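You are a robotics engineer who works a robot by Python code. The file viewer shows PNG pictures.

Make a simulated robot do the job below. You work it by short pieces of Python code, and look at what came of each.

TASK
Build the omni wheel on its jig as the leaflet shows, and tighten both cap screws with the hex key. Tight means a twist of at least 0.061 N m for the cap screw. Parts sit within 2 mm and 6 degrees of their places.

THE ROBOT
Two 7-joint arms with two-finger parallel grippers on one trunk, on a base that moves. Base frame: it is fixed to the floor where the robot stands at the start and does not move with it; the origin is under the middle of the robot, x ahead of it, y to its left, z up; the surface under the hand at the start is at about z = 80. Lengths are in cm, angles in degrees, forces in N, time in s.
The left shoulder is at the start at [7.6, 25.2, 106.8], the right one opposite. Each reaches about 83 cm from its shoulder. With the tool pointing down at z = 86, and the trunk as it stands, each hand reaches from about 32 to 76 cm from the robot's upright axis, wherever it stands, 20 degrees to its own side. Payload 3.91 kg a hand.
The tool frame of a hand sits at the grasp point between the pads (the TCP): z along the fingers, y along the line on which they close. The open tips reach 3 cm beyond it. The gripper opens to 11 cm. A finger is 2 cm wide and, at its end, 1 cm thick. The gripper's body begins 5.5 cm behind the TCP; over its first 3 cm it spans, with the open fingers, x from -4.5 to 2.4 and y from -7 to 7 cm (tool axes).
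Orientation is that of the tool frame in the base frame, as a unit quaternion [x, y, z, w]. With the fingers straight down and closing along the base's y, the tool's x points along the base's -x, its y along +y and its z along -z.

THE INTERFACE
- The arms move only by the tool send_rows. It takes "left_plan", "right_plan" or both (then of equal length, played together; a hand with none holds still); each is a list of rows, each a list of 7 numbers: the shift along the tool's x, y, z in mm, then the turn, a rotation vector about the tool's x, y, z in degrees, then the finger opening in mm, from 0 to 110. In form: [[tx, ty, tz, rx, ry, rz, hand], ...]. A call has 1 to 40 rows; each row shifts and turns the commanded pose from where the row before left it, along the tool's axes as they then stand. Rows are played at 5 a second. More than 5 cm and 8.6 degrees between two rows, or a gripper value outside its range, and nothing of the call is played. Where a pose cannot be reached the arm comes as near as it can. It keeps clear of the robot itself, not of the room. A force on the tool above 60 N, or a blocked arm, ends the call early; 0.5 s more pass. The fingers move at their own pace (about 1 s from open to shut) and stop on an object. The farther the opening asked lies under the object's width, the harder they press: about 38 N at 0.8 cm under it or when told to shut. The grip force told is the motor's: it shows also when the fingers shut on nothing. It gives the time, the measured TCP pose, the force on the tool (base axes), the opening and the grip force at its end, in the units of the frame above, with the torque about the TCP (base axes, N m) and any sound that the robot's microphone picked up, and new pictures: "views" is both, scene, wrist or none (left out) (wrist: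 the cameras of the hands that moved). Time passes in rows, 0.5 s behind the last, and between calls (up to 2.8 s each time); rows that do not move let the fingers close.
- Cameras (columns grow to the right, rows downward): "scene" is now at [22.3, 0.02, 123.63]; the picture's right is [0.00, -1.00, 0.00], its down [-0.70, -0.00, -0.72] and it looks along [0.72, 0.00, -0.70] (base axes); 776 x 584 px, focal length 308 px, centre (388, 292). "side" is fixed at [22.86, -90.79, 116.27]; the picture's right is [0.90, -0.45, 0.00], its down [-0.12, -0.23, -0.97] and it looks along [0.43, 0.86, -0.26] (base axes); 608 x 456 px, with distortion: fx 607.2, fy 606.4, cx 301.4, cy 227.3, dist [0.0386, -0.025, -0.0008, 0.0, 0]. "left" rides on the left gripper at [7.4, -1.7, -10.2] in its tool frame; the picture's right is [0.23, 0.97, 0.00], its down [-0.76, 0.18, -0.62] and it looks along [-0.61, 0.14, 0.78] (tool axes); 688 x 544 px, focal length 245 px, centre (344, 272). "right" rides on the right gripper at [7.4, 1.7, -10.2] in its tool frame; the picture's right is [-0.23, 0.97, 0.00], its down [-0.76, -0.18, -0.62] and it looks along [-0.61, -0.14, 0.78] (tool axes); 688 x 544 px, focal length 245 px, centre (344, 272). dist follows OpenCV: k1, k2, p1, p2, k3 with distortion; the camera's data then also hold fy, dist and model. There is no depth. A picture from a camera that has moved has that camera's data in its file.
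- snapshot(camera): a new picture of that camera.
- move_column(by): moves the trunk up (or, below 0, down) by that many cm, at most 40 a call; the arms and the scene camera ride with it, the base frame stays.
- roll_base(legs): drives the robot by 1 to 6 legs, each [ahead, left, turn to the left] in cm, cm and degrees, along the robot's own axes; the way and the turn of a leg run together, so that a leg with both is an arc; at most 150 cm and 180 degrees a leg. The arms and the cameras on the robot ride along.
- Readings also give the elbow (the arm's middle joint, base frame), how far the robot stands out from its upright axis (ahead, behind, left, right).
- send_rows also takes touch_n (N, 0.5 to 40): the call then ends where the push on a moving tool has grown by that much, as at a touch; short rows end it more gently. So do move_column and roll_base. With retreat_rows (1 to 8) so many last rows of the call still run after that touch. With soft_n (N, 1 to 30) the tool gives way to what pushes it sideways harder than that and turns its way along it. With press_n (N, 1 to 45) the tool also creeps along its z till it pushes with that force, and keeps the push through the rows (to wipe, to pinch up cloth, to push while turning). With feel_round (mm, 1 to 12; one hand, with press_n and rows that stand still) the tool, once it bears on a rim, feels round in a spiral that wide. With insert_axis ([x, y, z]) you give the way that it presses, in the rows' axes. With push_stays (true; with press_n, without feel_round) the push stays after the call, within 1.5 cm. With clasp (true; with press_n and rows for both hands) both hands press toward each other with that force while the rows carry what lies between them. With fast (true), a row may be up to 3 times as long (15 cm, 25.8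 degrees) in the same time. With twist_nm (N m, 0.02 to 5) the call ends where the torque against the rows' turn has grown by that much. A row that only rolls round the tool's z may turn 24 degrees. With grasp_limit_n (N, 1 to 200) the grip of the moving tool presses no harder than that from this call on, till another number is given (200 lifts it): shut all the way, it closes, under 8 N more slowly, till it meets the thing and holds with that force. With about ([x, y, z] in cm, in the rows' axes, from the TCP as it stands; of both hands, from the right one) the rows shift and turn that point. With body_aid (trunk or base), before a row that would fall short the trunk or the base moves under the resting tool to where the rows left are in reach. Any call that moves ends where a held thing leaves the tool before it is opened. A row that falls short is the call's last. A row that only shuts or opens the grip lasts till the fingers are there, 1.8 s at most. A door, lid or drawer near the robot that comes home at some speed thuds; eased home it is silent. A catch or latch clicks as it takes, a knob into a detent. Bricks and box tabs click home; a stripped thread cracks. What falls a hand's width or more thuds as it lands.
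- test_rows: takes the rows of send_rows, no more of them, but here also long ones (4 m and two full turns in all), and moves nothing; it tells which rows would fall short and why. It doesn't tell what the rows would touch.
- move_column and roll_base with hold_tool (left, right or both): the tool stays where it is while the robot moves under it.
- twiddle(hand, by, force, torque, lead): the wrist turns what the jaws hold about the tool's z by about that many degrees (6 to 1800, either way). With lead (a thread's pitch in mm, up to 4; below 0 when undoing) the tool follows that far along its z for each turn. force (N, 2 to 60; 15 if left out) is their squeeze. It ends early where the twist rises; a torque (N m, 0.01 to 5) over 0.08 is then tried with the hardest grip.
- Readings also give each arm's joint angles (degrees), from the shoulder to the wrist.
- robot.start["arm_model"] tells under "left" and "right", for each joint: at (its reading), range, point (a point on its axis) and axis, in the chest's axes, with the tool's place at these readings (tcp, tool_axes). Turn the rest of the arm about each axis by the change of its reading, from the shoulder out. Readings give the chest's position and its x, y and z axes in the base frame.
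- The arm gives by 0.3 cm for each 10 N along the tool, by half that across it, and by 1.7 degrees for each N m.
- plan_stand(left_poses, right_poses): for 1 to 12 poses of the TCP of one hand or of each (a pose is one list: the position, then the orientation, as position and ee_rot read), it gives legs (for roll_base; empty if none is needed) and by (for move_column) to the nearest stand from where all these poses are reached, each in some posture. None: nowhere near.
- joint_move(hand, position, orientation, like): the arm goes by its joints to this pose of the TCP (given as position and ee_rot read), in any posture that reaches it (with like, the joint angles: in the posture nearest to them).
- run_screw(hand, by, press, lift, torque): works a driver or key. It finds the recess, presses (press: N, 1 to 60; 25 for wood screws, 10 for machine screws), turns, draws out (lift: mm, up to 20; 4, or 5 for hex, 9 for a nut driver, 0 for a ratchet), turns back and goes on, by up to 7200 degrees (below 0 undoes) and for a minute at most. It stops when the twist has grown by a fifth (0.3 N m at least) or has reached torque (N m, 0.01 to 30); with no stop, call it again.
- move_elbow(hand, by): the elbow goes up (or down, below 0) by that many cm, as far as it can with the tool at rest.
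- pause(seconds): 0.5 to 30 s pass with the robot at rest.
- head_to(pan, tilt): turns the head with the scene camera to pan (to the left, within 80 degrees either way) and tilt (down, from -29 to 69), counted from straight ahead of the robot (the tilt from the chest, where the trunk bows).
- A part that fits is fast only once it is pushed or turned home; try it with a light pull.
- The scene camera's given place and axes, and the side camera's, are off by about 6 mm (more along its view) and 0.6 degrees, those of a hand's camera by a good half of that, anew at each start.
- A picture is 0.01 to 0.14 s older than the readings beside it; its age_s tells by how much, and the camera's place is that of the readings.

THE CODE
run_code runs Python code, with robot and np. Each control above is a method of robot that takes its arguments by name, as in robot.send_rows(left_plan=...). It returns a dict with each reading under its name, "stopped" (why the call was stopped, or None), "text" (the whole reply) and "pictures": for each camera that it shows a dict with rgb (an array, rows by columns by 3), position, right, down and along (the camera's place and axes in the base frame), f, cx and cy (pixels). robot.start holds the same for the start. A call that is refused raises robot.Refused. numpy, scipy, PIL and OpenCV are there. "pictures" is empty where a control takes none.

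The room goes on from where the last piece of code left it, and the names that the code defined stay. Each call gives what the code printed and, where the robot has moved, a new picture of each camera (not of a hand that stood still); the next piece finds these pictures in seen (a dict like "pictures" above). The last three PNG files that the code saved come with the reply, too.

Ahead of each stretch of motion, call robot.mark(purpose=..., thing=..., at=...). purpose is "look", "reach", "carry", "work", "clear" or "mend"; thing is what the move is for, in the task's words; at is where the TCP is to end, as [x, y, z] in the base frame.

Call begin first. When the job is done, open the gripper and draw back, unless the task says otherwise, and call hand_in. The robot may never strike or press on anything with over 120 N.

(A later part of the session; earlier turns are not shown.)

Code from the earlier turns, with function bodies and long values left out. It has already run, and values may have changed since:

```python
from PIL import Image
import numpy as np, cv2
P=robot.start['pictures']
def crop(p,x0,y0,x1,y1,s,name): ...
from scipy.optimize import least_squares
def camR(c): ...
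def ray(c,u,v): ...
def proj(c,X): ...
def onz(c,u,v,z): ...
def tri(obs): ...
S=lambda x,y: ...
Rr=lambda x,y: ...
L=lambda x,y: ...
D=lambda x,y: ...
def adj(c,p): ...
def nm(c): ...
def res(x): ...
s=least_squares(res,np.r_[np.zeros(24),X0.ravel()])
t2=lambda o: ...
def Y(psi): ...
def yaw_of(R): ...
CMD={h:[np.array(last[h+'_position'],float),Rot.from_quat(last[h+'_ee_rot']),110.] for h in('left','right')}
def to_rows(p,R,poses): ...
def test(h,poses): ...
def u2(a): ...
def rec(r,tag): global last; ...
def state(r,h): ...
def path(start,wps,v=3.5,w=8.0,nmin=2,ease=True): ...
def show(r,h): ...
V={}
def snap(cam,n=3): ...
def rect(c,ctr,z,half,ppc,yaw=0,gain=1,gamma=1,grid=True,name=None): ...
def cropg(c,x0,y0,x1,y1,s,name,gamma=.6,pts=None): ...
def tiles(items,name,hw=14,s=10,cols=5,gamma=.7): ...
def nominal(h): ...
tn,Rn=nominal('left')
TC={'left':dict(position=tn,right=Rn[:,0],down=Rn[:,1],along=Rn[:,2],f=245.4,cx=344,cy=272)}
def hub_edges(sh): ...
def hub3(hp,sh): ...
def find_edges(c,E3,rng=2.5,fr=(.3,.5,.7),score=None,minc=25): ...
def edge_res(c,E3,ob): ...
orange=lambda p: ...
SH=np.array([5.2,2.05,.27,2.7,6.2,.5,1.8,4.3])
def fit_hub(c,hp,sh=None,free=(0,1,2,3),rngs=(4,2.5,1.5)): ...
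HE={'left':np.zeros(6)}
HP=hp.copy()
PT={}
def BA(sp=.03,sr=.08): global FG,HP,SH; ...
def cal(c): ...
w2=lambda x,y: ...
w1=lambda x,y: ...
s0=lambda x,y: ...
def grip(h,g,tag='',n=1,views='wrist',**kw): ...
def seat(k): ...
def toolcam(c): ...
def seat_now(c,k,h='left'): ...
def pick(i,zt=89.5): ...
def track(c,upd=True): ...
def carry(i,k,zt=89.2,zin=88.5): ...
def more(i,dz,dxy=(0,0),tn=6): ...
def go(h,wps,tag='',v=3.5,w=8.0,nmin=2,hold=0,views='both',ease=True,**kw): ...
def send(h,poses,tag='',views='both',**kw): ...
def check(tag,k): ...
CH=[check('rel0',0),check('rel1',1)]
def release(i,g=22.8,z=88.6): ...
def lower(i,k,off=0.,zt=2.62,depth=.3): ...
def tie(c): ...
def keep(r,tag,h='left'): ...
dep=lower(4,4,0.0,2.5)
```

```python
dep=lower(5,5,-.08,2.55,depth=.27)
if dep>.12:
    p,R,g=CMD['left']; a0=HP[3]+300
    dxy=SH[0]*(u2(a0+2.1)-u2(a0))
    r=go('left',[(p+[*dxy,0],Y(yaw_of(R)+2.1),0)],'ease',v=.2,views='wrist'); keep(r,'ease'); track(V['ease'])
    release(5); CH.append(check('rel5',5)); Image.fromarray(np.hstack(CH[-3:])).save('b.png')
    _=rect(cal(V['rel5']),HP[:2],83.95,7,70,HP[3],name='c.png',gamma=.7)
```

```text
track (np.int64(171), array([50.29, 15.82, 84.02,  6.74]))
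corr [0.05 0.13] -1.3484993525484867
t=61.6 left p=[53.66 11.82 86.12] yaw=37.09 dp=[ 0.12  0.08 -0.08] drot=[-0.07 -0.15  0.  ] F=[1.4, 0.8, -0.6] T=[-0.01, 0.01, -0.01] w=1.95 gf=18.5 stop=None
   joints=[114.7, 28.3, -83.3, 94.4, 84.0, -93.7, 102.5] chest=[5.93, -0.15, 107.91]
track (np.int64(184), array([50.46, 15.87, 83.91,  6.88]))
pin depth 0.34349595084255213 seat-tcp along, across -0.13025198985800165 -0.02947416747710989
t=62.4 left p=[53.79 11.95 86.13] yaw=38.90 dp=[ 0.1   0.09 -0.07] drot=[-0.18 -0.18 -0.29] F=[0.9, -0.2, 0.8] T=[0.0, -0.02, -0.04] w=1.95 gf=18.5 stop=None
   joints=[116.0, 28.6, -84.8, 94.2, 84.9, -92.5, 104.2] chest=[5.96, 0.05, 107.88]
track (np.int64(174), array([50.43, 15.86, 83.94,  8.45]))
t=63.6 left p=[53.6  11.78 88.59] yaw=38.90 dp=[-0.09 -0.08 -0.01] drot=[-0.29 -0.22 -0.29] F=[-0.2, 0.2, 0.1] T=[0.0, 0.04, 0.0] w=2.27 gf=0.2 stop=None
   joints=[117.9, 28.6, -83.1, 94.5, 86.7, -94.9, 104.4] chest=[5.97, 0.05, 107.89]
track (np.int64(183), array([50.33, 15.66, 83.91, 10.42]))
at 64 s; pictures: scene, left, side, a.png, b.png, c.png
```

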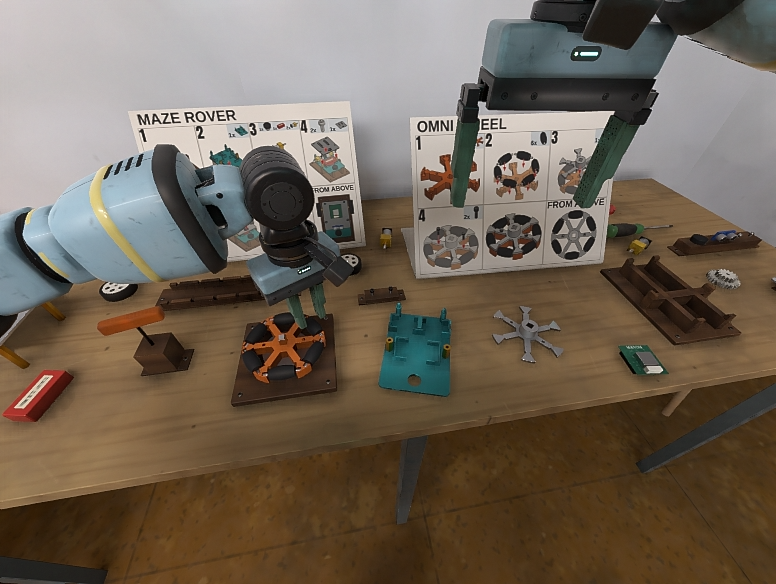

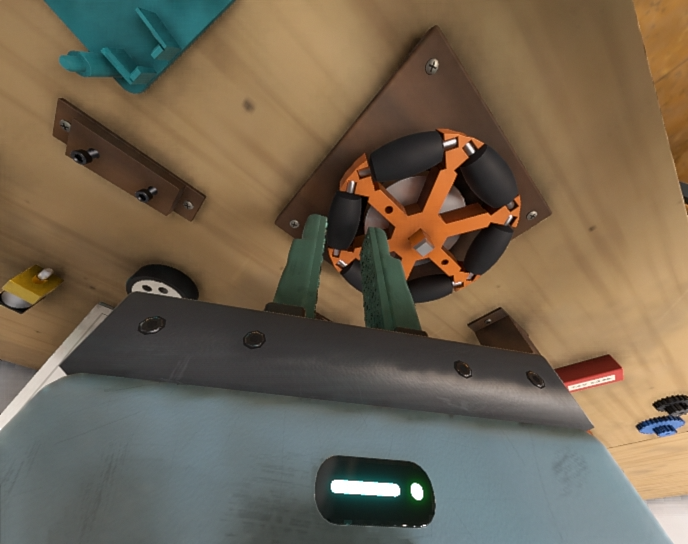

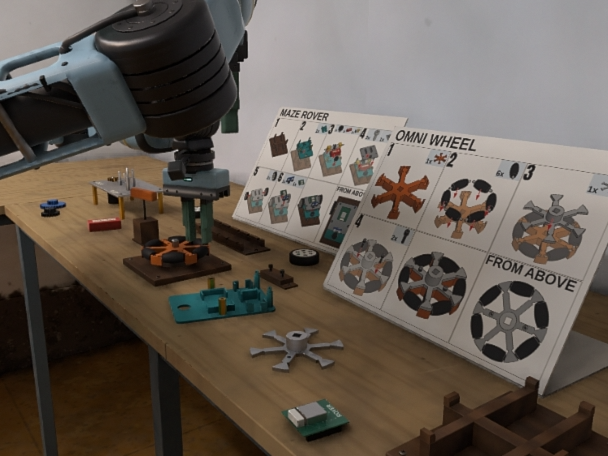

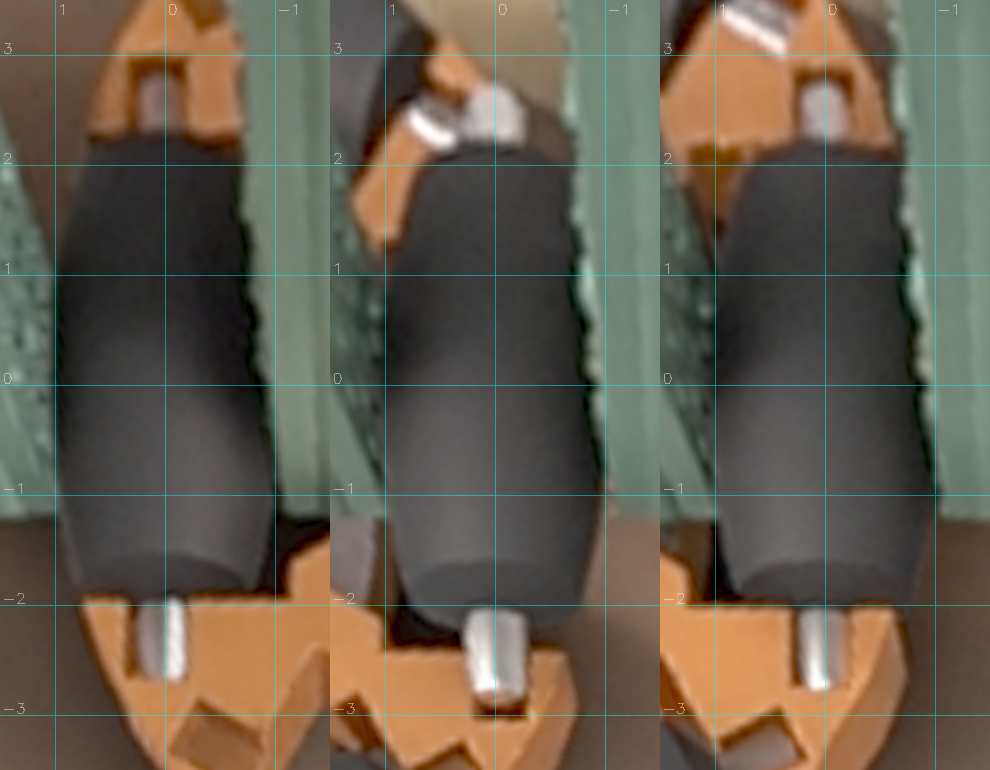

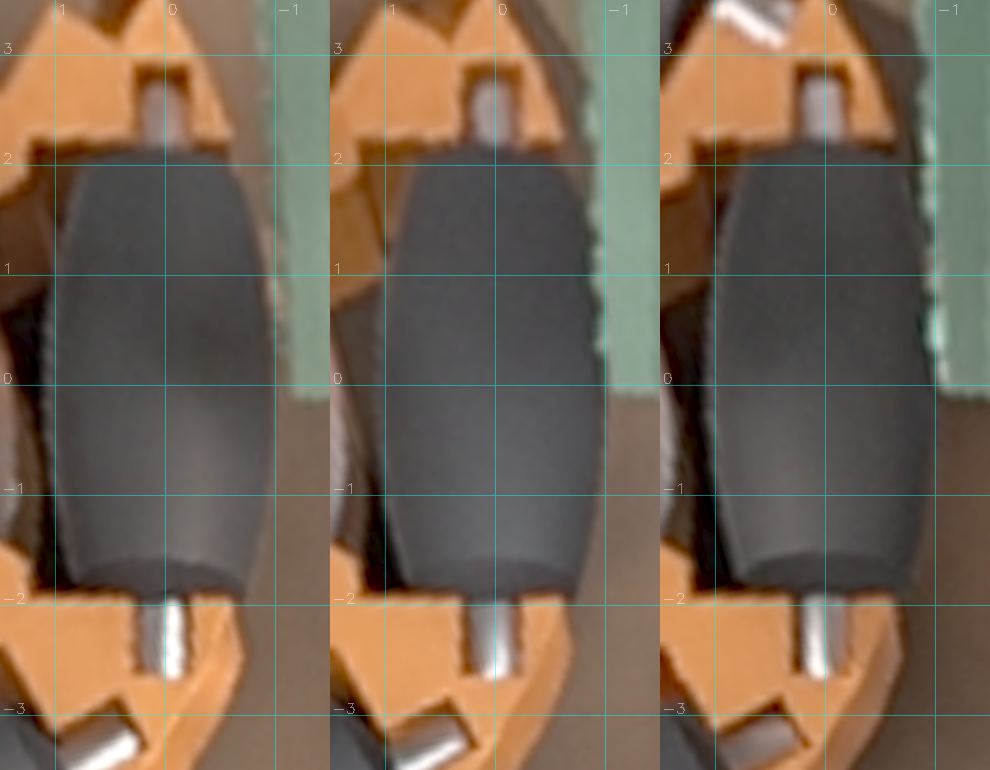

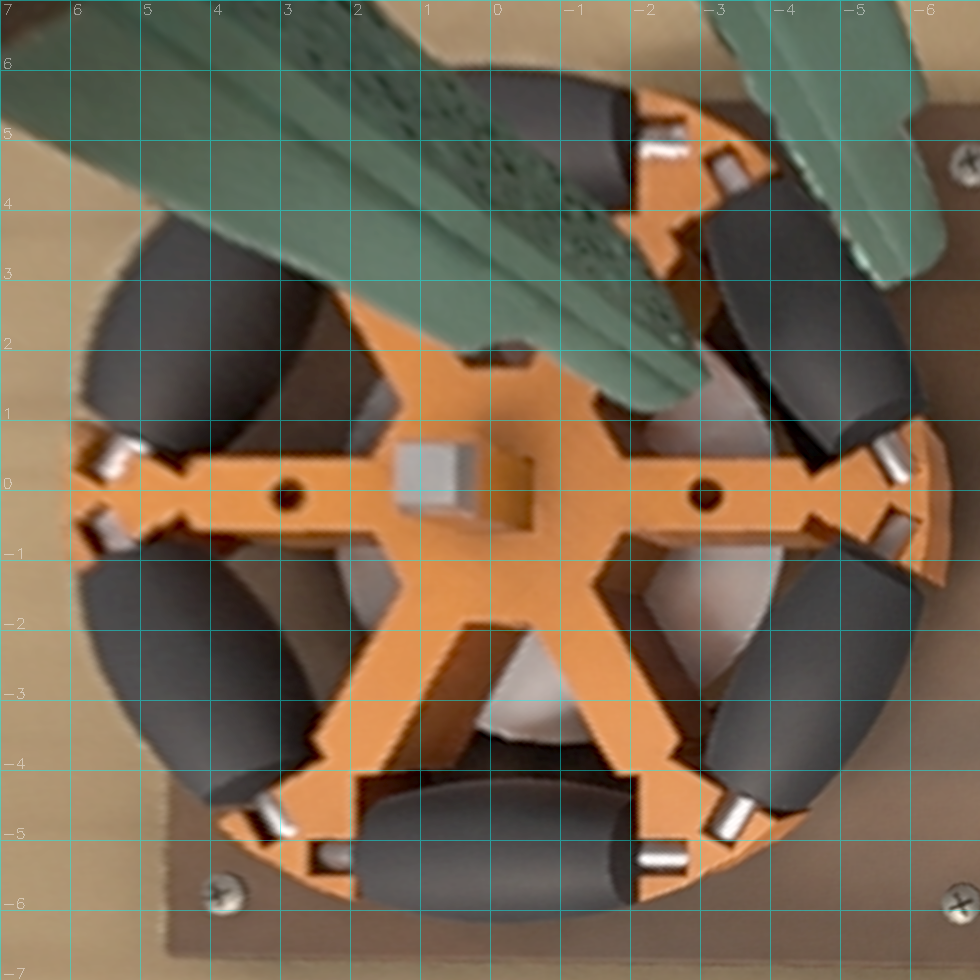

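```python
c=cal(V['w1'])
_=cropg(c,450,160,688,320,5,'a.png',gamma=.8)
sc=adj(seen['scene'],s.x[:6]) if False else None
print('keyhole',tri([(cal(V['w1']),538,229),(cal(V['h1_']),652,135),(cal(V['rel1']),640.5,130),(cal(V['s0']),405.2,268.4)]))
tiles([(V['w1'],114.2,247,'sc1'),(V['h5_'],140,216.5,'sc1'),(V['rel5'],142.5,196.5,'sc1'),(V['w1'],70.8,241.7,'sc2'),(V['h5_'],74.5,180.5,'sc2'),(V['rel5'],79.5,158,'sc2')],'b.png',cols=3,hw=20,s=10,gamma=.55)
Image.fromarray(np.hstack([rect(cal(V[t]),[49.1,34.8],90.2,(4,6),55,9.6) for t in('w1','s0')])).save('c.png')
```

```text
keyhole (array([49.25, 34.93, 84.81]), [array([ 0.2, -1.4]), array([-0.4,  0.8]), array([-0.7,  0.2]), array([0.2, 0.5])])
at 64 s; pictures: a.png, b.png, c.png
```

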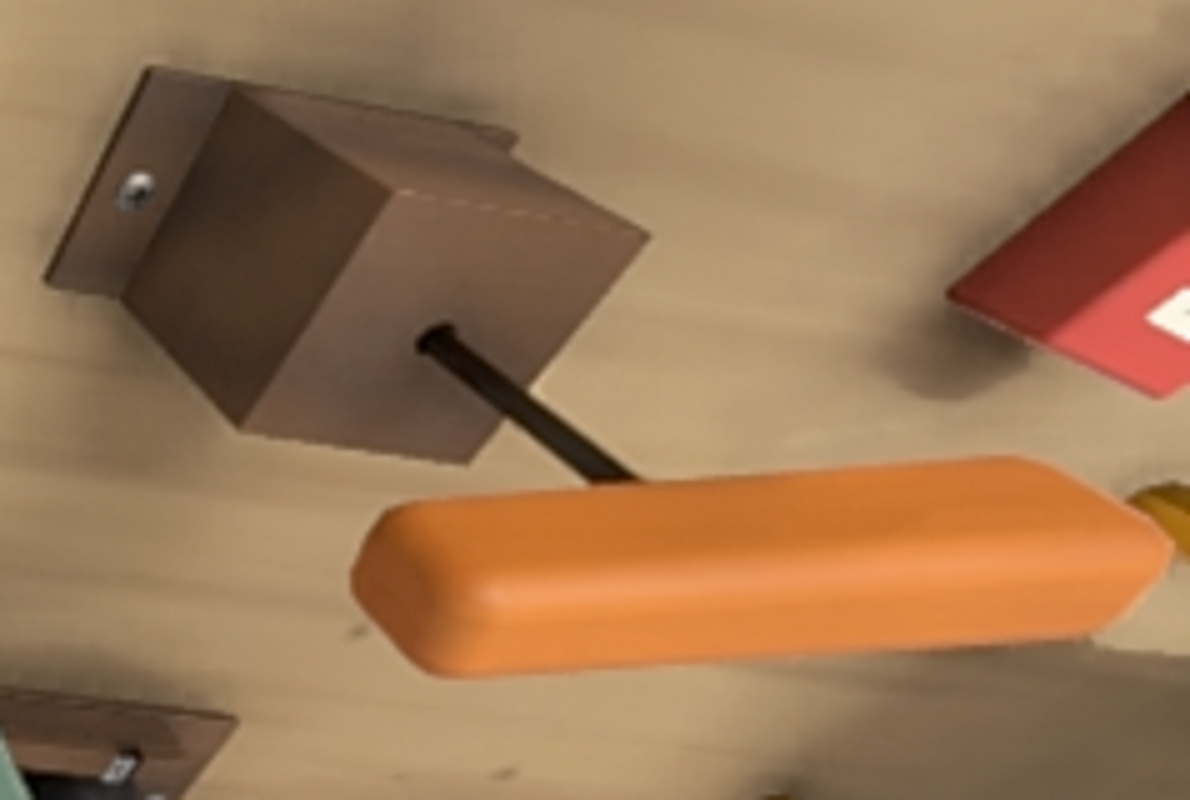

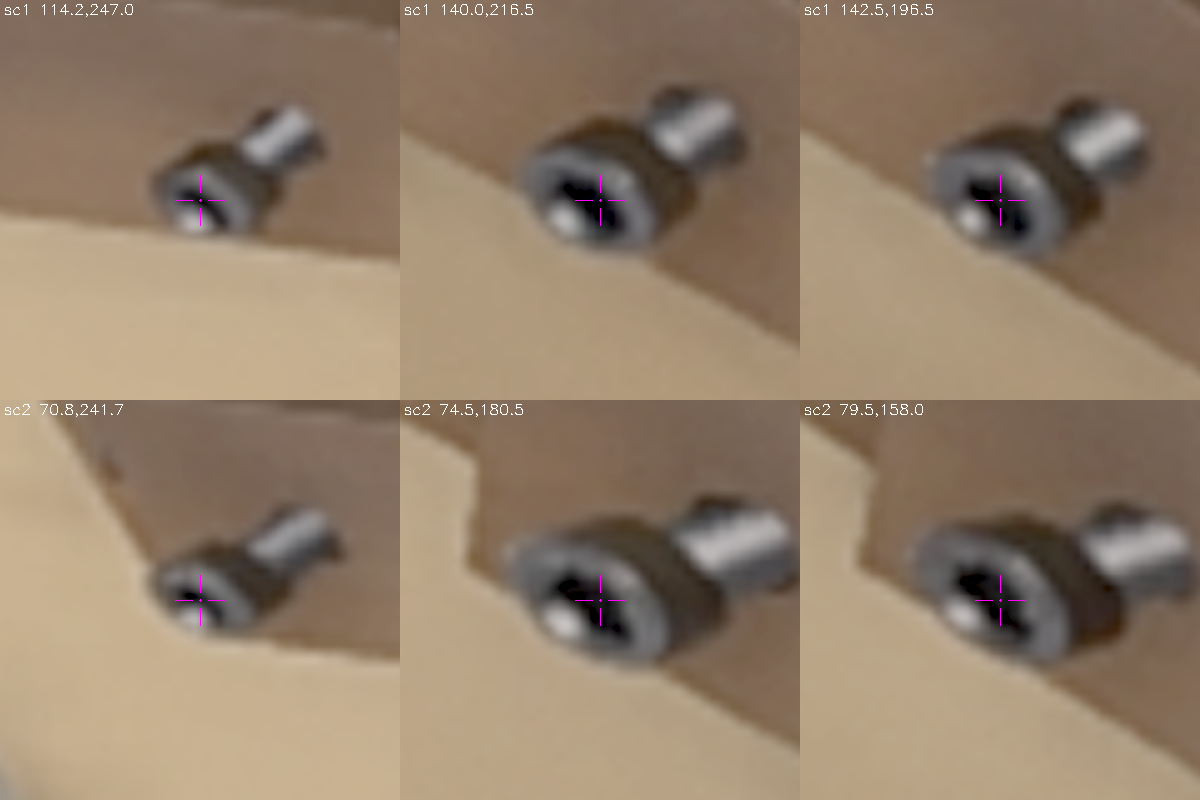

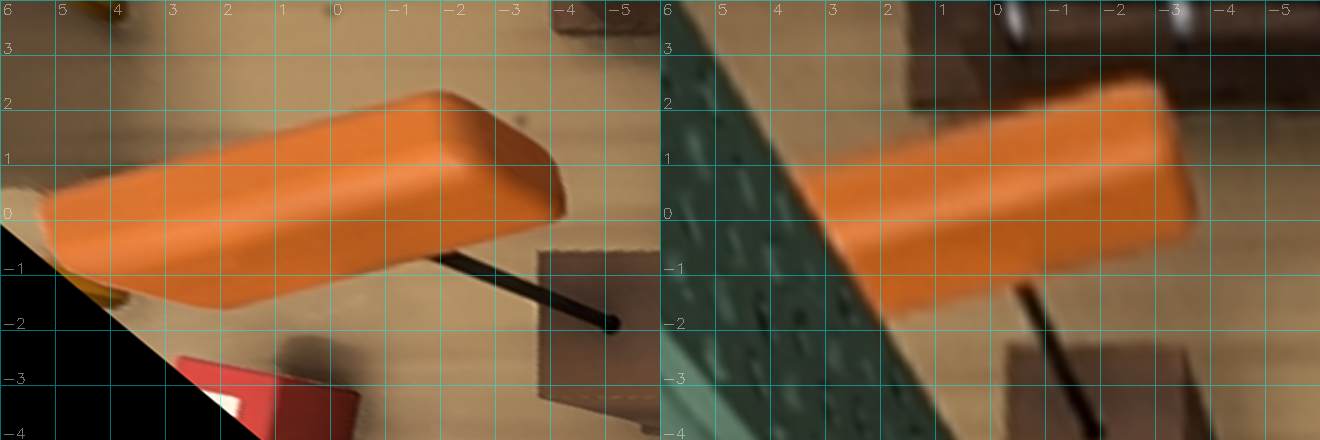

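```python
SC=[tri([(cal(V['w1']),114,247.3),(cal(V['h5_']),139,216.6),(cal(V['rel5']),141.9,196.8)]),tri([(cal(V['w1']),70.8,241.7),(cal(V['h5_']),73.2,180.4),(cal(V['rel5']),78.6,157.8)])]
print(SC)
print(tri([(cal(V['w1']),123,240.3),(cal(V['h5_']),150,209),(cal(V['rel5']),152.7,190.2)]))
def test2(L,Rr):
    pl={}
    for h,ps in(('left',L),('right',Rr)):
        p,R,g=CMD[h]; pl[h+'_plan']=to_rows(p,R,[(np.array(a,float),Y(b),30) for a,b in ps])
    print(robot.test_rows(**pl)['text'])
for park in ([49.2,34.9,95],[49.2,39,97],[47,43,98]):
  for y0 in(-45.3,-15,14.7):
    Rr_=[([55.5,-24.5,88],y0),([55.5,-24.5,83.8],y0),([55.5,-24.5,90],y0),([50.4,15.75,90],y0+55.7),([50.4,15.75,87.7],y0+55.7)]
    print(park,y0,end=' '); test2([(park,-65.4)]*len(Rr_),Rr_)
Lp=[([55.5,-24.5,88],-45),([55.5,-24.5,83.8],-45),([55.5,-24.5,90],-45),([50.4,15.75,90],10.4)]
test2(Lp,[([45,-48,111],0)]*4)
```

```text
[(array([63.74,  2.61, 82.4 ]), [array([ 0.2, -0.6]), array([-0.8, -0.6]), array([0.1, 1.2])]), (array([64.41, -1.  , 82.31]), [array([ 0.1, -0.5]), array([-0.4, -0.4]), array([-0.2,  1. ])])]
(array([63.72,  2.6 , 81.23]), [array([ 0.1, -0.5]), array([-0.7, -0.6]), array([0.2, 1.2])])
[49.2, 34.9, 95] -45.3 right hand would fall short: row 4, 5 (row 4: the arm would meet the robot's body; short by 1.2 cm and 2.0 degrees; no clear posture reaches the last pose from here; it does with the base 10.0 cm ahead and 0.0 to the left; it does with the tool turned by [5.0, -30.0, 0.0] degrees about the base axes; with body_aid the robot looks for a place from which the rows are in reach)
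[49.2, 34.9, 95] -15 right hand would fall short: row 4, 5 (row 4: the arm would meet the robot's body; short by 1.2 cm and 2.0 degrees; no clear posture reaches the last pose from here; it does with the base 10.0 cm ahead and 0.0 to the left; it does with the tool turned by [20.0, -23.0, 0.0] degrees about the base axes; with body_aid the robot looks for a place from which the rows are in reach)
[49.2, 34.9, 95] 14.7 right hand would fall short: row 4, 5 (row 4: joint 7 at its end (1 is at the shoulder); short by 2.4 cm and 3.0 degrees; no clear posture reaches the last pose from here; it does with the base 10.0 cm ahead and 0.0 to the left; it does with the tool turned by [13.0, -27.0, 0.0] degrees about the base axes; with body_aid the robot looks for a place from which the rows are in reach)
[49.2, 39, 97] -45.3 right hand would fall short: row 4, 5 (row 4: the arm would meet the robot's body; short by 1.2 cm and 2.0 degrees; no clear posture reaches the last pose from here; it does with the base 10.0 cm ahead and 0.0 to the left; it does with the tool turned by [5.0, -30.0, 0.0] degrees about the base axes; with body_aid the robot looks for a place from which the rows are in reach)
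[49.2, 39, 97] -15 right hand would fall short: row 4, 5 (row 4: the arm would meet the robot's body; short by 1.2 cm and 2.0 degrees; no clear posture reaches the last pose from here; it does with the base 10.0 cm ahead and 0.0 to the left; it does with the tool turned by [20.0, -23.0, 0.0] degrees about the base axes; with body_aid the robot looks for a place from which the rows are in reach)
[49.2, 39, 97] 14.7 right hand would fall short: row 4, 5 (row 4: joint 7 at its end (1 is at the shoulder); short by 2.4 cm and 3.0 degrees; no clear posture reaches the last pose from here; it does with the base 10.0 cm ahead and 0.0 to the left; it does with the tool turned by [13.0, -27.0, 0.0] degrees about the base axes; with body_aid the robot looks for a place from which the rows are in reach)
[47, 43, 98] -45.3 right hand would fall short: row 4, 5 (row 4: the arm would meet the robot's body; short by 1.2 cm and 2.0 degrees; no clear posture reaches the last pose from here; it does with the base 10.0 cm ahead and 0.0 to the left; it does with the tool turned by [5.0, -30.0, 0.0] degrees about the base axes; with body_aid the robot looks for a place from which the rows are in reach)
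[47, 43, 98] -15 right hand would fall short: row 4, 5 (row 4: the arm would meet the robot's body; short by 1.2 cm and 2.0 degrees; no clear posture reaches the last pose from here; it does with the base 10.0 cm ahead and 0.0 to the left; it does with the tool turned by [20.0, -23.0, 0.0] degrees about the base axes; with body_aid the robot looks for a place from which the rows are in reach)
[47, 43, 98] 14.7 right hand would fall short: row 4, 5 (row 4: joint 7 at its end (1 is at the shoulder); short by 2.4 cm and 3.0 degrees; no clear posture reaches the last pose from here; it does with the base 10.0 cm ahead and 0.0 to the left; it does with the tool turned by [13.0, -27.0, 0.0] degrees about the base axes; with body_aid the robot looks for a place from which the rows are in reach)
left hand would fall short: row 1, 2, 3, 4 (row 1: the arm would meet the robot's body; short by 12.0 cm and 27.0 degrees; another posture of the arm reaches the last pose; with body_aid the robot looks for a place from which the rows are in reach)
at 64 s; pictures: scene, side
```

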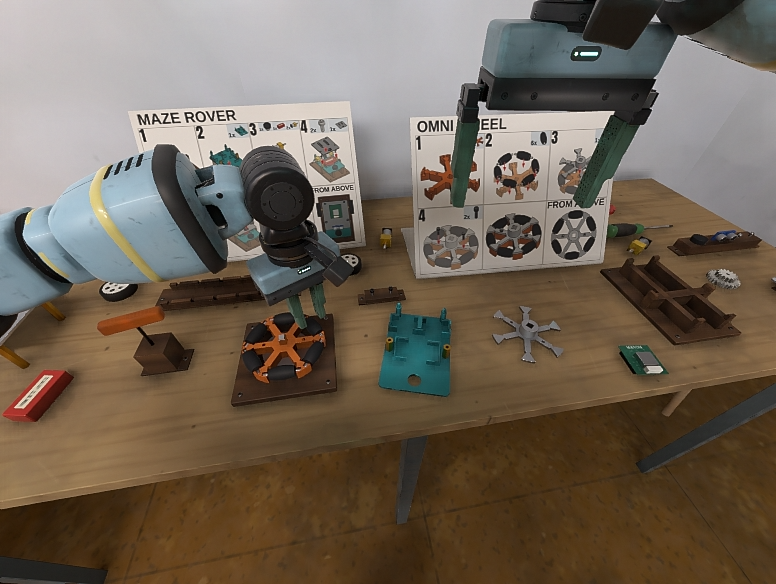

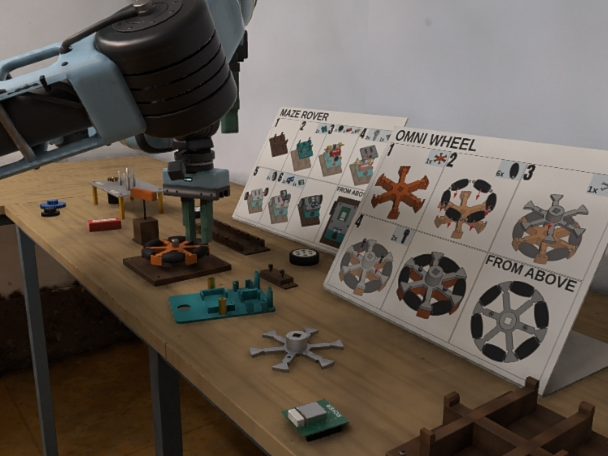

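```python
def go2(wl,wr,tag='',v=3.5,views='both',**kw):
    pl=path(tuple(CMD['left']),wl,v); pr=path(tuple(CMD['right']),wr,v); n=max(len(pl),len(pr))
    while True:
        pl=path(tuple(CMD['left']),wl,v,nmin=n); pr=path(tuple(CMD['right']),wr,v,nmin=n)
        if len(pl)==len(pr): break
        n+=1
    r=robot.send_rows(left_plan=to_rows(*CMD['left'][:2],pl),right_plan=to_rows(*CMD['right'][:2],pr),views=views,**kw)
    CMD['left']=list(pl[-1]); CMD['right']=list(pr[-1]); rec(r,tag); show(r,'left'); show(r,'right'); return r
M=np.diag([1,-1,1.])
TC['right']=dict(position=M@tn,right=-(M@Rn[:,0]),down=M@Rn[:,1],along=M@Rn[:,2],f=245.4,cx=344,cy=272); HE['right']=np.zeros(6)
keep(robot.start,'R0','right')
print(V['R0']['position'],V['R0']['given'],V['R0']['right'])
robot.mark(purpose='reach',thing='grey cover of the omni wheel',at=[55.55,-24.55,83.9])
r=go2([([52,20,95],Y(-5),30),([49.2,33,97],Y(-65.4),34)],[([55.55,-24.55,88],Y(-35),42)],'R1')
c=keep(r,'R1','right'); keep(r,'Lpark')
_=cropg(c,200,100,480,320,5,'a.png',gamma=.9)
```

```text
[ 41.66 -11.2  121.51] {'position': array([ 41.51, -11.35, 121.5 ]), 'right': array([ 0.23,  0.97, -0.  ]), 'down': array([ 0.76, -0.18,  0.62]), 'along': array([ 0.61, -0.14, -0.78])} [ 0.23  0.97 -0.  ]
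t=67.0 left p=[49.19 32.92 96.95] yaw=-65.50 dp=[-0.01 -0.08 -0.05] drot=[ 0.16  0.03 -0.1 ] F=[0.7, -0.2, 0.2] T=[-0.03, 0.03, 0.02] w=3.47 gf=0.1 stop=None
   joints=[122.6, 59.8, -75.3, 106.2, 94.7, -104.8, -18.4] chest=[5.76, -0.03, 108.04]
t=67.0 right p=[ 55.7  -24.64  87.98] yaw=-35.02 dp=[ 0.15 -0.09 -0.02] drot=[ 0.   -0.   -0.02] F=[0.3, -0.2, 0.4] T=[0.01, -0.01, 0.02] w=4.37 gf=0.0 stop=None
   joints=[127.8, 43.8, -98.3, 94.0, -86.0, 85.5, -95.3] chest=[5.76, -0.03, 108.04]
at 67 s; pictures: scene, right, left, side, a.png
```

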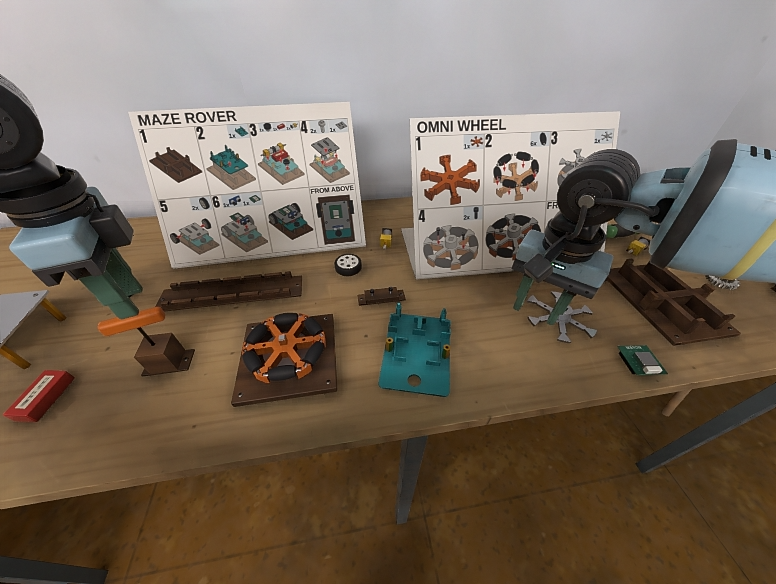

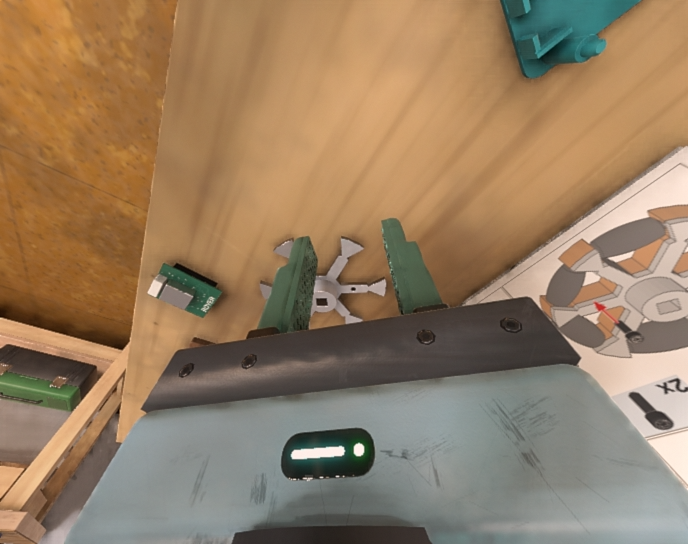

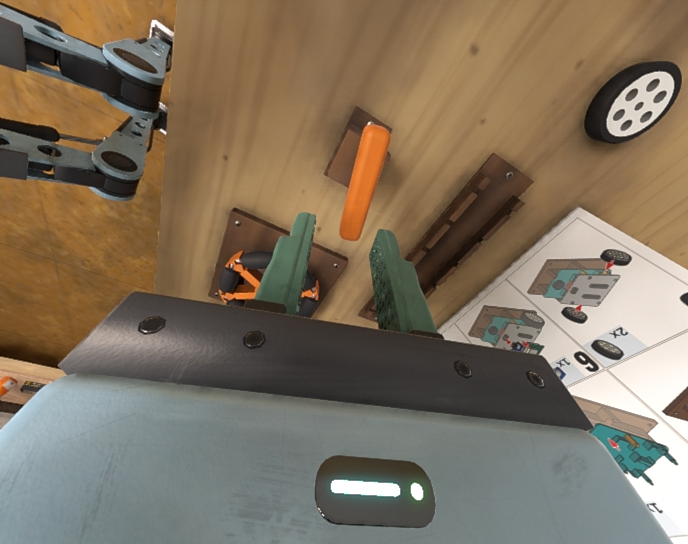

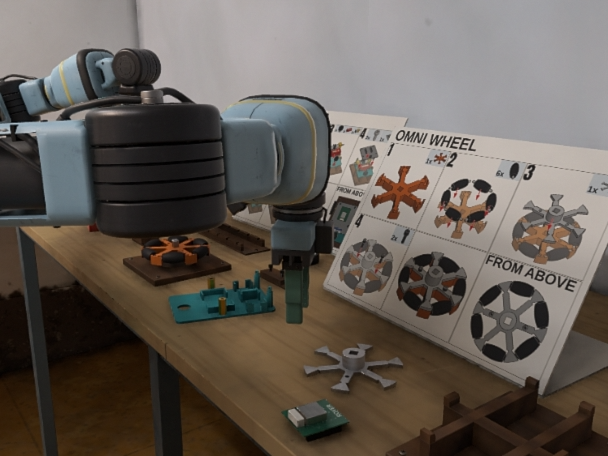

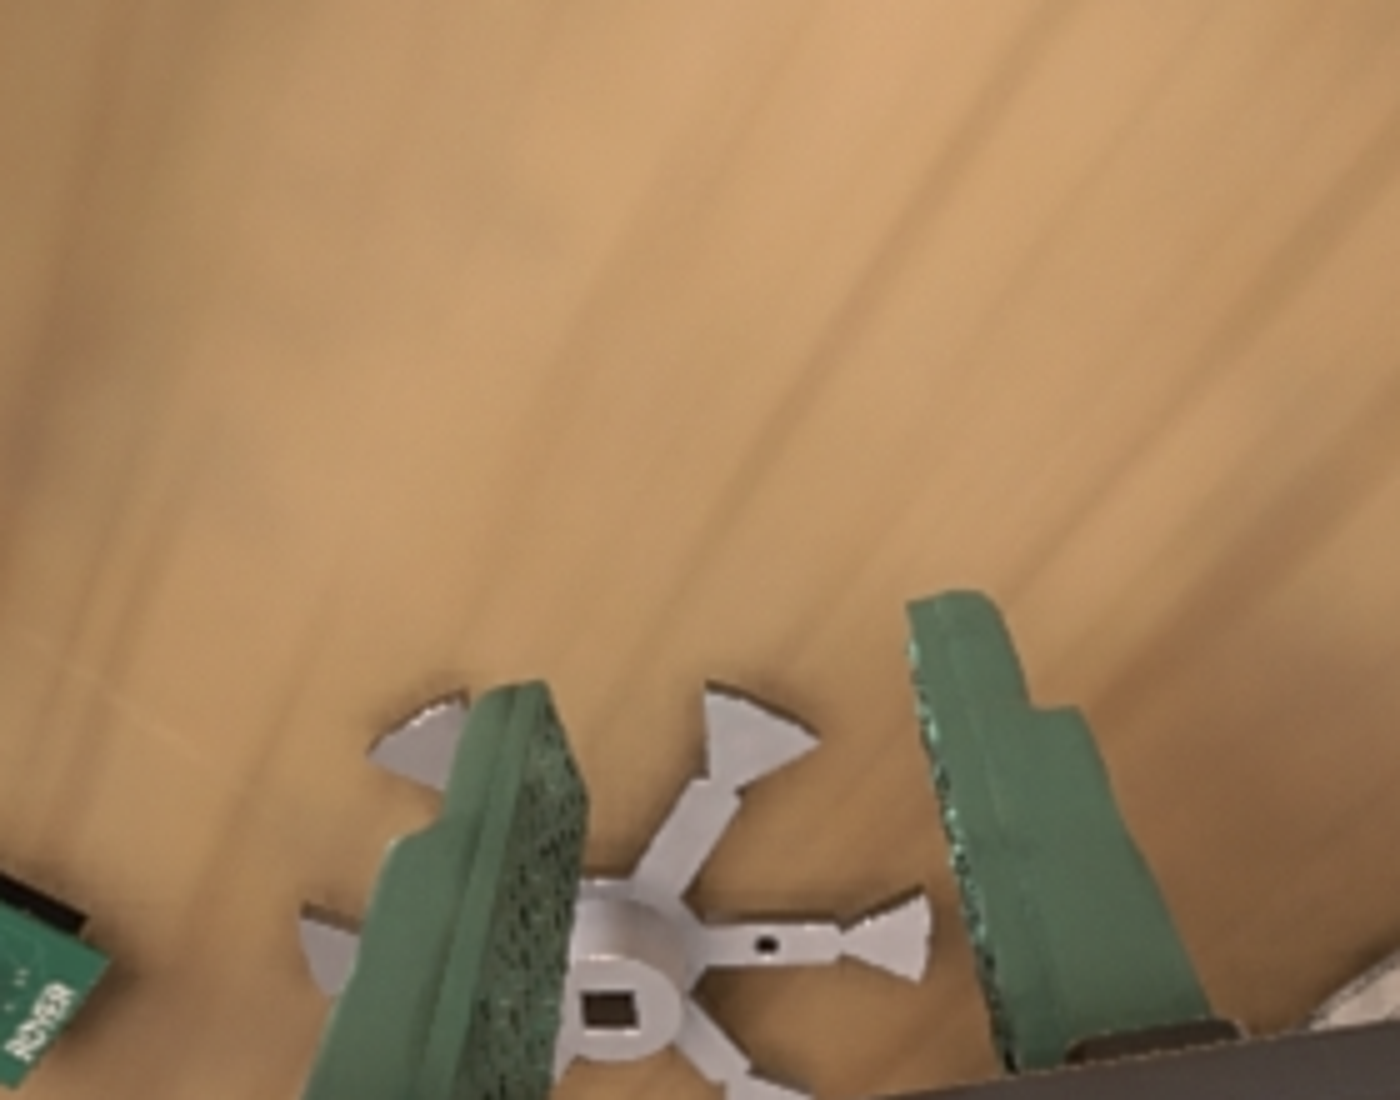

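```python
print(r['text'])
c2=robot.snapshot(camera='right')['pictures']['right']
print('diff',np.abs(c2['rgb'].astype(float)-V['R1']['rgb'])[220:330,250:400].mean())
FR={'A':{'R0':(262.5,247),'R1':(308.6,236.0)},'B':{'R0':(271.5,269),'R1':(318,260)},'C':{'R0':(438.5,207.5),'R1':(381.2,220.8)}}
tiles([(V[t],*uv,k+t) for k in FR for t,uv in FR[k].items()],'a.png',cols=3,hw=16,s=12)
S1=dict(seen['scene']); 
Image.fromarray(np.vstack([cropg(P['scene'],380,200,776,400,3,None,gamma=.8),cropg(S1,380,200,776,400,3,None,gamma=.8)])).save('b.png')
print(onz(V['R1'],321.8,302,82.1),onz(V['R1'],353.2,289,80.4))
```

```text
t: 67.0
left_position: [49.19, 32.92, 96.95]
left_ee_rot: [0.541, 0.841, 0.001, -0.001]
left_force: [0.7, -0.2, 0.2]
left_ft_torque: [-0.03, 0.03, 0.02]
left_grip_width: 3.47
left_gripper_force: 0.1
left_joint angles: [122.6, 59.8, -75.3, 106.2, 94.7, -104.8, -18.4]
left_elbow: [26.77, 52.55, 107.9]
right_position: [55.7, -24.64, 87.98]
right_ee_rot: [0.301, 0.954, 0.0, 0.0]
right_force: [0.3, -0.2, 0.4]
right_ft_torque: [0.01, -0.01, 0.02]
right_grip_width: 4.37
right_gripper_force: 0.0
right_joint angles: [127.8, 43.8, -98.3, 94.0, -86.0, 85.5, -95.3]
right_elbow: [33.51, -46.02, 108.87]
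left joints allow a turn about the tool's z of: [150.0, -190.0]
right joints allow a turn about the tool's z of: [270.0, -70.0]
trunk travel left (down, up): [-33.2, 18.2]
robot x, y, heading: [-0.32, -0.11, 0.2]
stands out: [60.8, 31.0, 59.8, 53.3]
chest position: [5.76, -0.03, 108.04]
chest axes: [[0.8498, 0.0, -0.5271], [0.0, 1.0, 0.0], [0.5271, 0.0, 0.8498]]
head pan, tilt: [0.1, 44.3]
diff 7.54189898989899
[ 59.98 -32.48  82.1 ] [ 62.13 -30.46  80.4 ]
at 67 s; pictures: a.png, b.png
```

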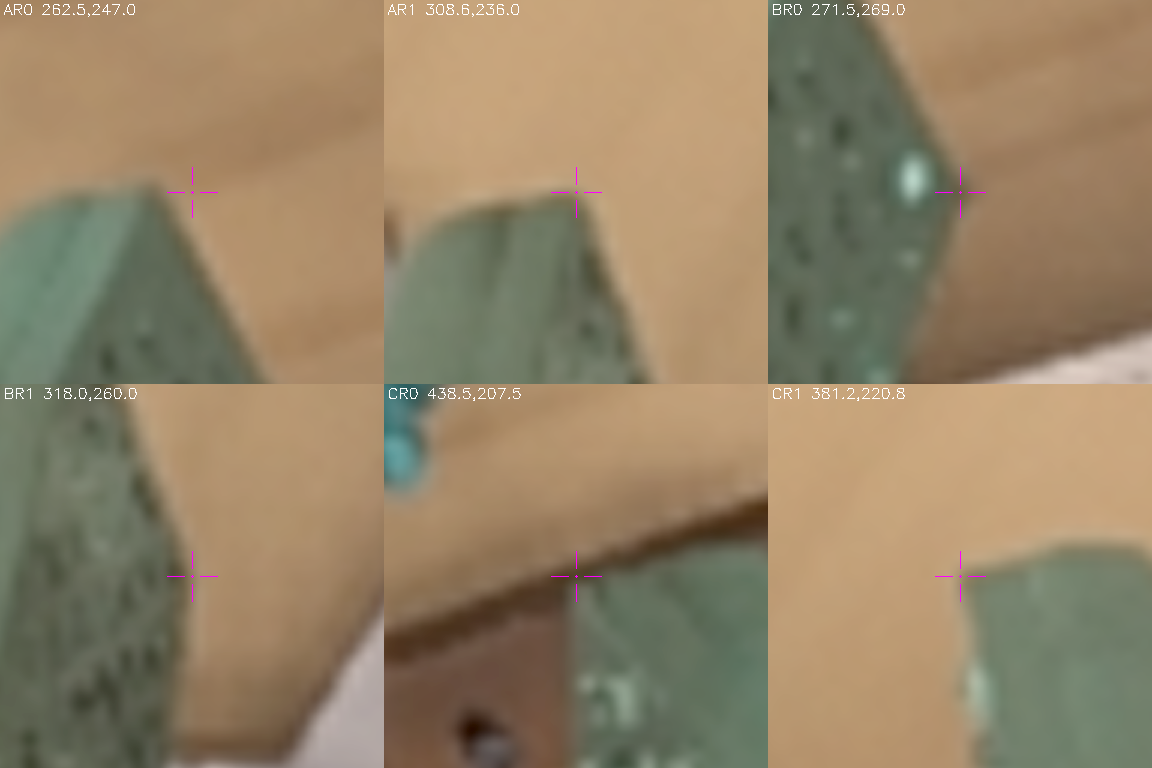

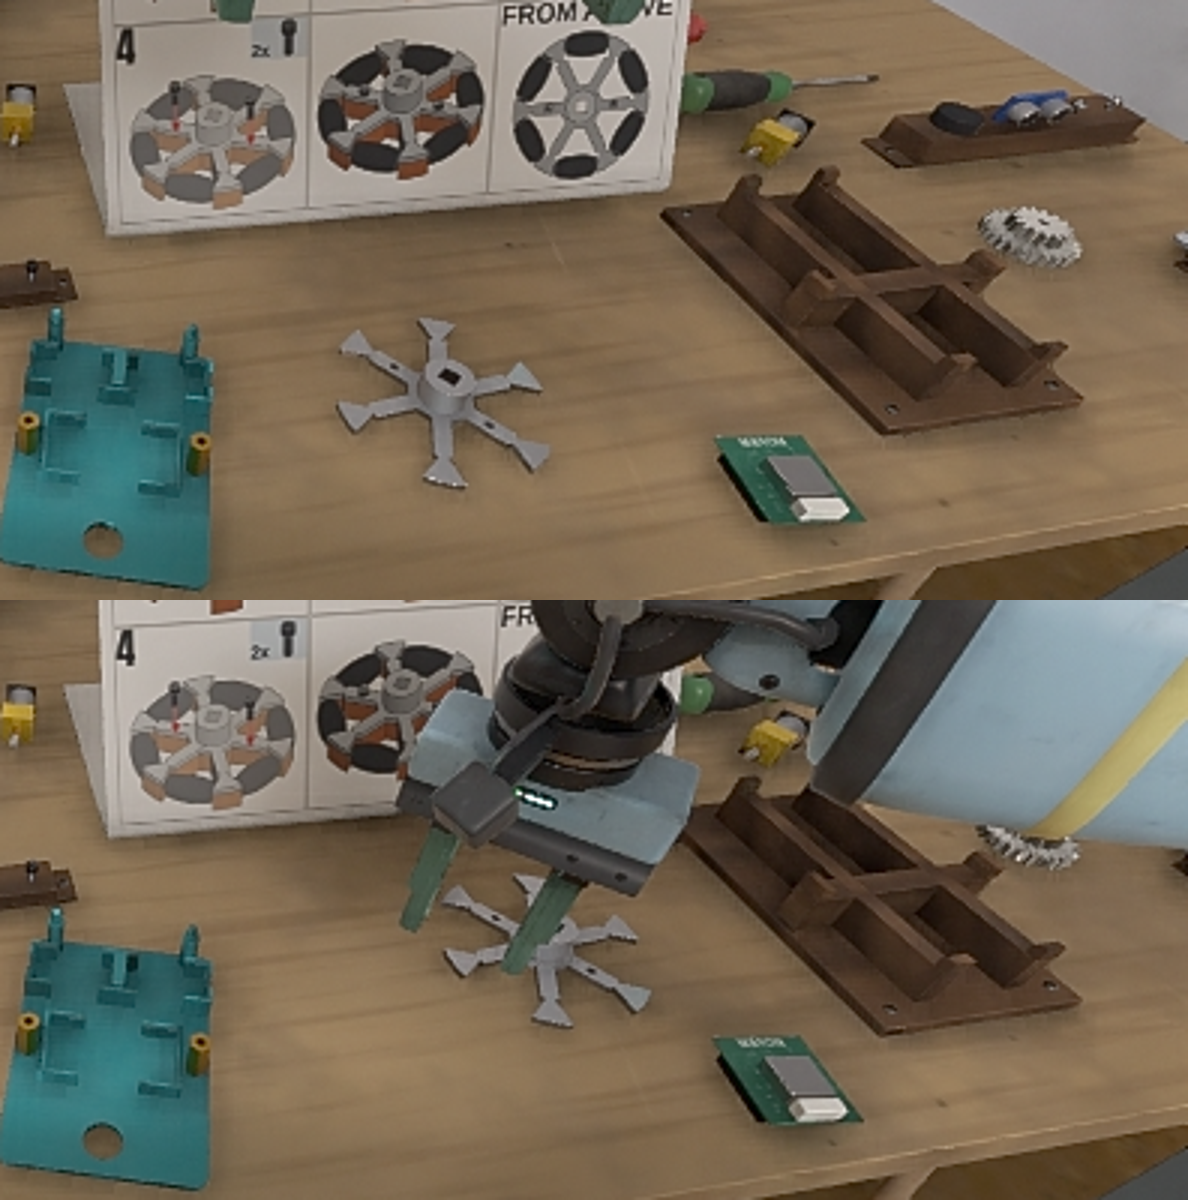

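```python
Image.fromarray(np.hstack([cropg(V['R1'],250,210,400,330,4.5,None,gamma=1),cropg(c2,250,210,400,330,4.5,None,gamma=1)])).save('a.png')
FR={'A':{'R0':(259.2,246.2),'R1':(308.6,235.6)},'B':{'R0':(271.8,269.7),'R1':(317.9,260.3)},'C':{'R0':(438.2,208.0),'R1':(381.2,220.8)}}
def cover_edges(sh=None):
    rr,hg,sw,se,Ro,hw,r0,r1=SH; E=[]
    for k in range(6):
        a=60*k; er,et=u2(a),u2(a+90)
        for s_ in(1,-1):
            f=lambda r,t:r*er+s_*t*et; re=np.sqrt(Ro**2-hg**2)
            ea,eb=u2(a+30*s_),u2(a-60*s_)
            E+=[(f(rr-1.15,hg),f(re,hg)),(r0*ea+hw*eb,(r0+r1)/2*ea+hw*eb),((r0+r1)/2*ea+hw*eb,r1*ea+hw*eb),(f(re,hg),Ro*ea)]
    return np.array(E)
CE=cover_edges()
def cov3(hp):
    Mx=np.array([u2(hp[3]),u2(hp[3]+90)]); xy=CE@Mx+hp[:2]; return np.concatenate([xy,np.full(xy.shape[:2]+(1,),hp[2])],2)
grey=lambda p:p[2]>95 and p[0]-p[2]<35 and p[0]>p[1]-8
def blue_img(c):
    d=dict(c); b=c['rgb'][...,2]; d['rgb']=np.stack([b,b,b],-1); return d
def fit_cov(c,hp,free=(0,1,2,3),rngs=(3,2,1.5)):
    hp=np.array(hp,float); free=list(free); a=c['rgb'].astype(int)
    green=cv2.dilate(cv2.morphologyEx(((a[...,1]-a[...,0])>6).astype(np.uint8),cv2.MORPH_OPEN,np.ones((3,3))),np.ones((7,7)))
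    for rng in rngs:
        ob=find_edges(blue_img(c),cov3(hp),rng,score=lambda p:p[2]>95,minc=20)
        ob=ob[green[ob[:,2].astype(int),ob[:,1].astype(int)]==0]
        def f(x):
            q=hp.copy(); q[free]=x; return edge_res(c,cov3(q),ob)
        s_=least_squares(f,hp[free],loss='cauchy',f_scale=.4); hp[free]=s_.x
    return hp,ob,np.median(np.abs(s_.fun))
ROB={'R0':{'jNL':(620.3,15.7),'jFR':(504.2,166.3),'jFL':(598,130.5),'holeL':(595,92.8),'holeR':(541.4,115.4),'k1':(615,161),'k3':(513.7,189.2),'k2':(663,43.4)}}
RH={}; RC={}
cp,ob,e=fit_cov(V['R0'],[*onz(V['R0'],288.2,201,80.4),-45.3]); print(cp,len(ob),e); RC['R0']=(ob,cp)
cp,ob,e=fit_cov(V['R1'],[60,-32.55,80.4,-45.3]); print(cp,len(ob),e); RC['R1']=(ob,cp)
def BAR(sp=.07,sr=.12):
    vs=sorted(set(ROB)|set(RC)|set(RH)); cs=list(RC); hs=list(RH); nv=len(vs)
    def f(x,parts=False):
        he=x[:6]; dv=x[6:6+6*nv].reshape(-1,6); cps=x[6+6*nv:].reshape(-1,4)
        C={t:adj(adj(V[t],he),dv[i]) for i,t in enumerate(vs)}
        r1=np.concatenate([(proj(C[t],PT[k])[0]-uv)/.6 for t in ROB for k,uv in ROB[t].items()])
        r2=np.concatenate([edge_res(C[t],cov3(cps[i]),RC[t][0]) for i,t in enumerate(cs)]+[edge_res(C[t],hub3(cps[len(cs)+i],SH),RH[t][0]) for i,t in enumerate(hs)]); r2=np.sign(r2)*np.sqrt(np.log1p((r2/.4)**2))*.4/.7
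        ct=adj(TC['right'],he); r3=[]
        for k,(sx,sy) in dict(A=(1,-1),B=(-1,-1),C=(1,1)).items():
            for t,uv in FR[k].items():
                w=V[t]['r']['right_grip_width']; r3+=list((proj(ct,[sx*FG[0],sy*(w/2+FG[1]),FG[2]])[0]-uv)/.4)
        r4=np.r_[he[:3]/.3,he[3:]/.25,(dv/[sp,sp,sp,sr,sr,sr]).ravel(),[(cps[i][2]-80.35)/.15 for i,t in enumerate(cs) if RC[t][1][2]<82],[(cps[len(cs)+i][2]-83.95)/.05 for i,t in enumerate(hs)]]
        if parts: return r1*.6,r2*.7,np.array(r3)*.4
        return np.r_[r1,r2,r3,r4]
    s_=least_squares(f,np.r_[HE['right'],np.zeros(6*nv),np.ravel([RC[t][1] for t in cs]+[RH[t][1] for t in hs])])
    HE['right']=s_.x[:6]; print('he',s_.x[:6],np.sqrt(np.diag(np.linalg.pinv(s_.jac.T@s_.jac)))[:6],[np.sqrt(np.mean(a**2)).round(2) for a in f(s_.x,True)])
    print(vs,s_.x[6:6+6*nv].reshape(-1,6)); print(cs+hs,s_.x[6+6*nv:].reshape(-1,4))
BAR()
cc=dict(V['R1']); cc['rgb']=c2['rgb']; print(fit_cov(cal(cc),[60,-32.5,80.35,-45.3],free=(0,1,3))[::2],fit_cov(cal(V['R1']),[60,-32.5,80.35,-45.3],free=(0,1,3))[::2])
```

```text
[ 55.99 -24.55  80.26 -45.24] 144 0.10043494057462082
[ 60.1  -32.63  80.23 -45.92] 85 0.1245431741643605
he [ 0.23 -0.58 -0.5  -0.95 -1.65  0.42] [0.04 0.04 0.04 0.15 0.13 0.1 ] [np.float64(13.36), np.float64(0.22), np.float64(0.57)]
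['R0', 'R1'] [[ 0.54 -0.38 -0.17  0.07 -0.12  0.44]
 [ 0.   -0.03  0.03  0.07  0.04  0.03]]
['R0', 'R1'] [[ 55.12 -24.73  80.53 -46.94]
 [ 59.34 -32.5   80.55 -47.18]]
(array([ 59.48, -32.7 ,  80.35, -47.2 ]), np.float64(0.37445143431881833)) (array([ 59.48, -32.7 ,  80.35, -47.21]), np.float64(0.37988370041550246))
at 67 s; pictures: a.png
```

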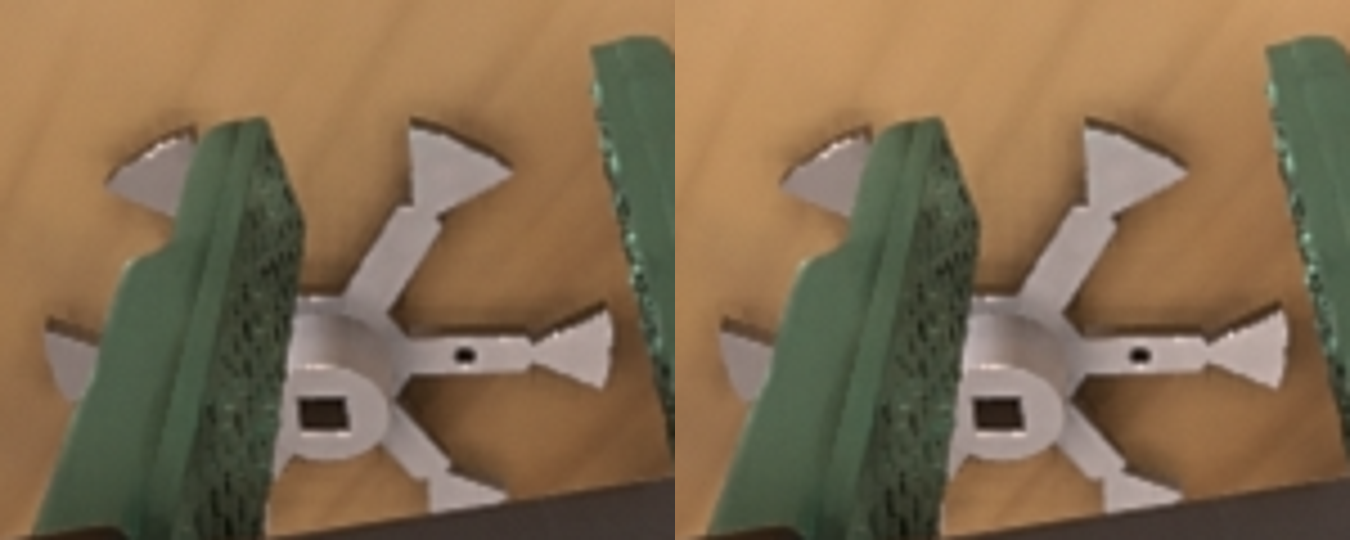

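```python
for k,uv in ROB['R0'].items(): print(k,proj(V['R0'],PT[k])[0]-uv)
ROB['R0']={k:uv for k,uv in ROB['R0'].items() if np.linalg.norm(proj(V['R0'],PT[k])[0]-uv)<7}
HE['right']=np.zeros(6); BAR()
cp=fit_cov(cal(V['R1']),[60,-32.5,80.35,-45.3],free=(0,1,3))[0]; print(cp,fit_cov(cal(V['R1']),cp)[::2])
for z in(81.8,82,82.2): print(onz(cal(V['R1']),321.8,302,z))
_=rect(cal(V['R1']),cp[:2],82.0,3,120,cp[3],name='a.png')
```

```text
jNL [ 2.51 -4.05]
jFR [ 1.05 -1.92]
jFL [ 1.67 -1.71]
holeL [ 1.19 -2.82]
holeR [ 0.61 -3.1 ]
k1 [ 1.17 -1.43]
k3 [ 0.31 -1.07]
k2 [-38.61  42.42]
he [-0.23 -0.33 -0.51 -0.09 -0.08  0.19] [0.04 0.04 0.04 0.15 0.13 0.1 ] [np.float64(0.31), np.float64(0.17), np.float64(0.21)]
['R0', 'R1'] [[ 0.01  0.02  0.03 -0.06 -0.    0.05]
 [ 0.   -0.01  0.01  0.02 -0.   -0.  ]]
['R0', 'R1'] [[ 55.49 -24.69  80.41 -45.51]
 [ 59.53 -32.4   80.42 -46.15]]
[ 59.58 -32.46  80.35 -46.19] (array([ 59.53, -32.4 ,  80.45, -46.15]), np.float64(0.11801672639374805))
[ 59.71 -32.68  81.8 ]
[ 59.59 -32.51  82.  ]
[ 59.48 -32.34  82.2 ]
at 67 s; pictures: a.png
```

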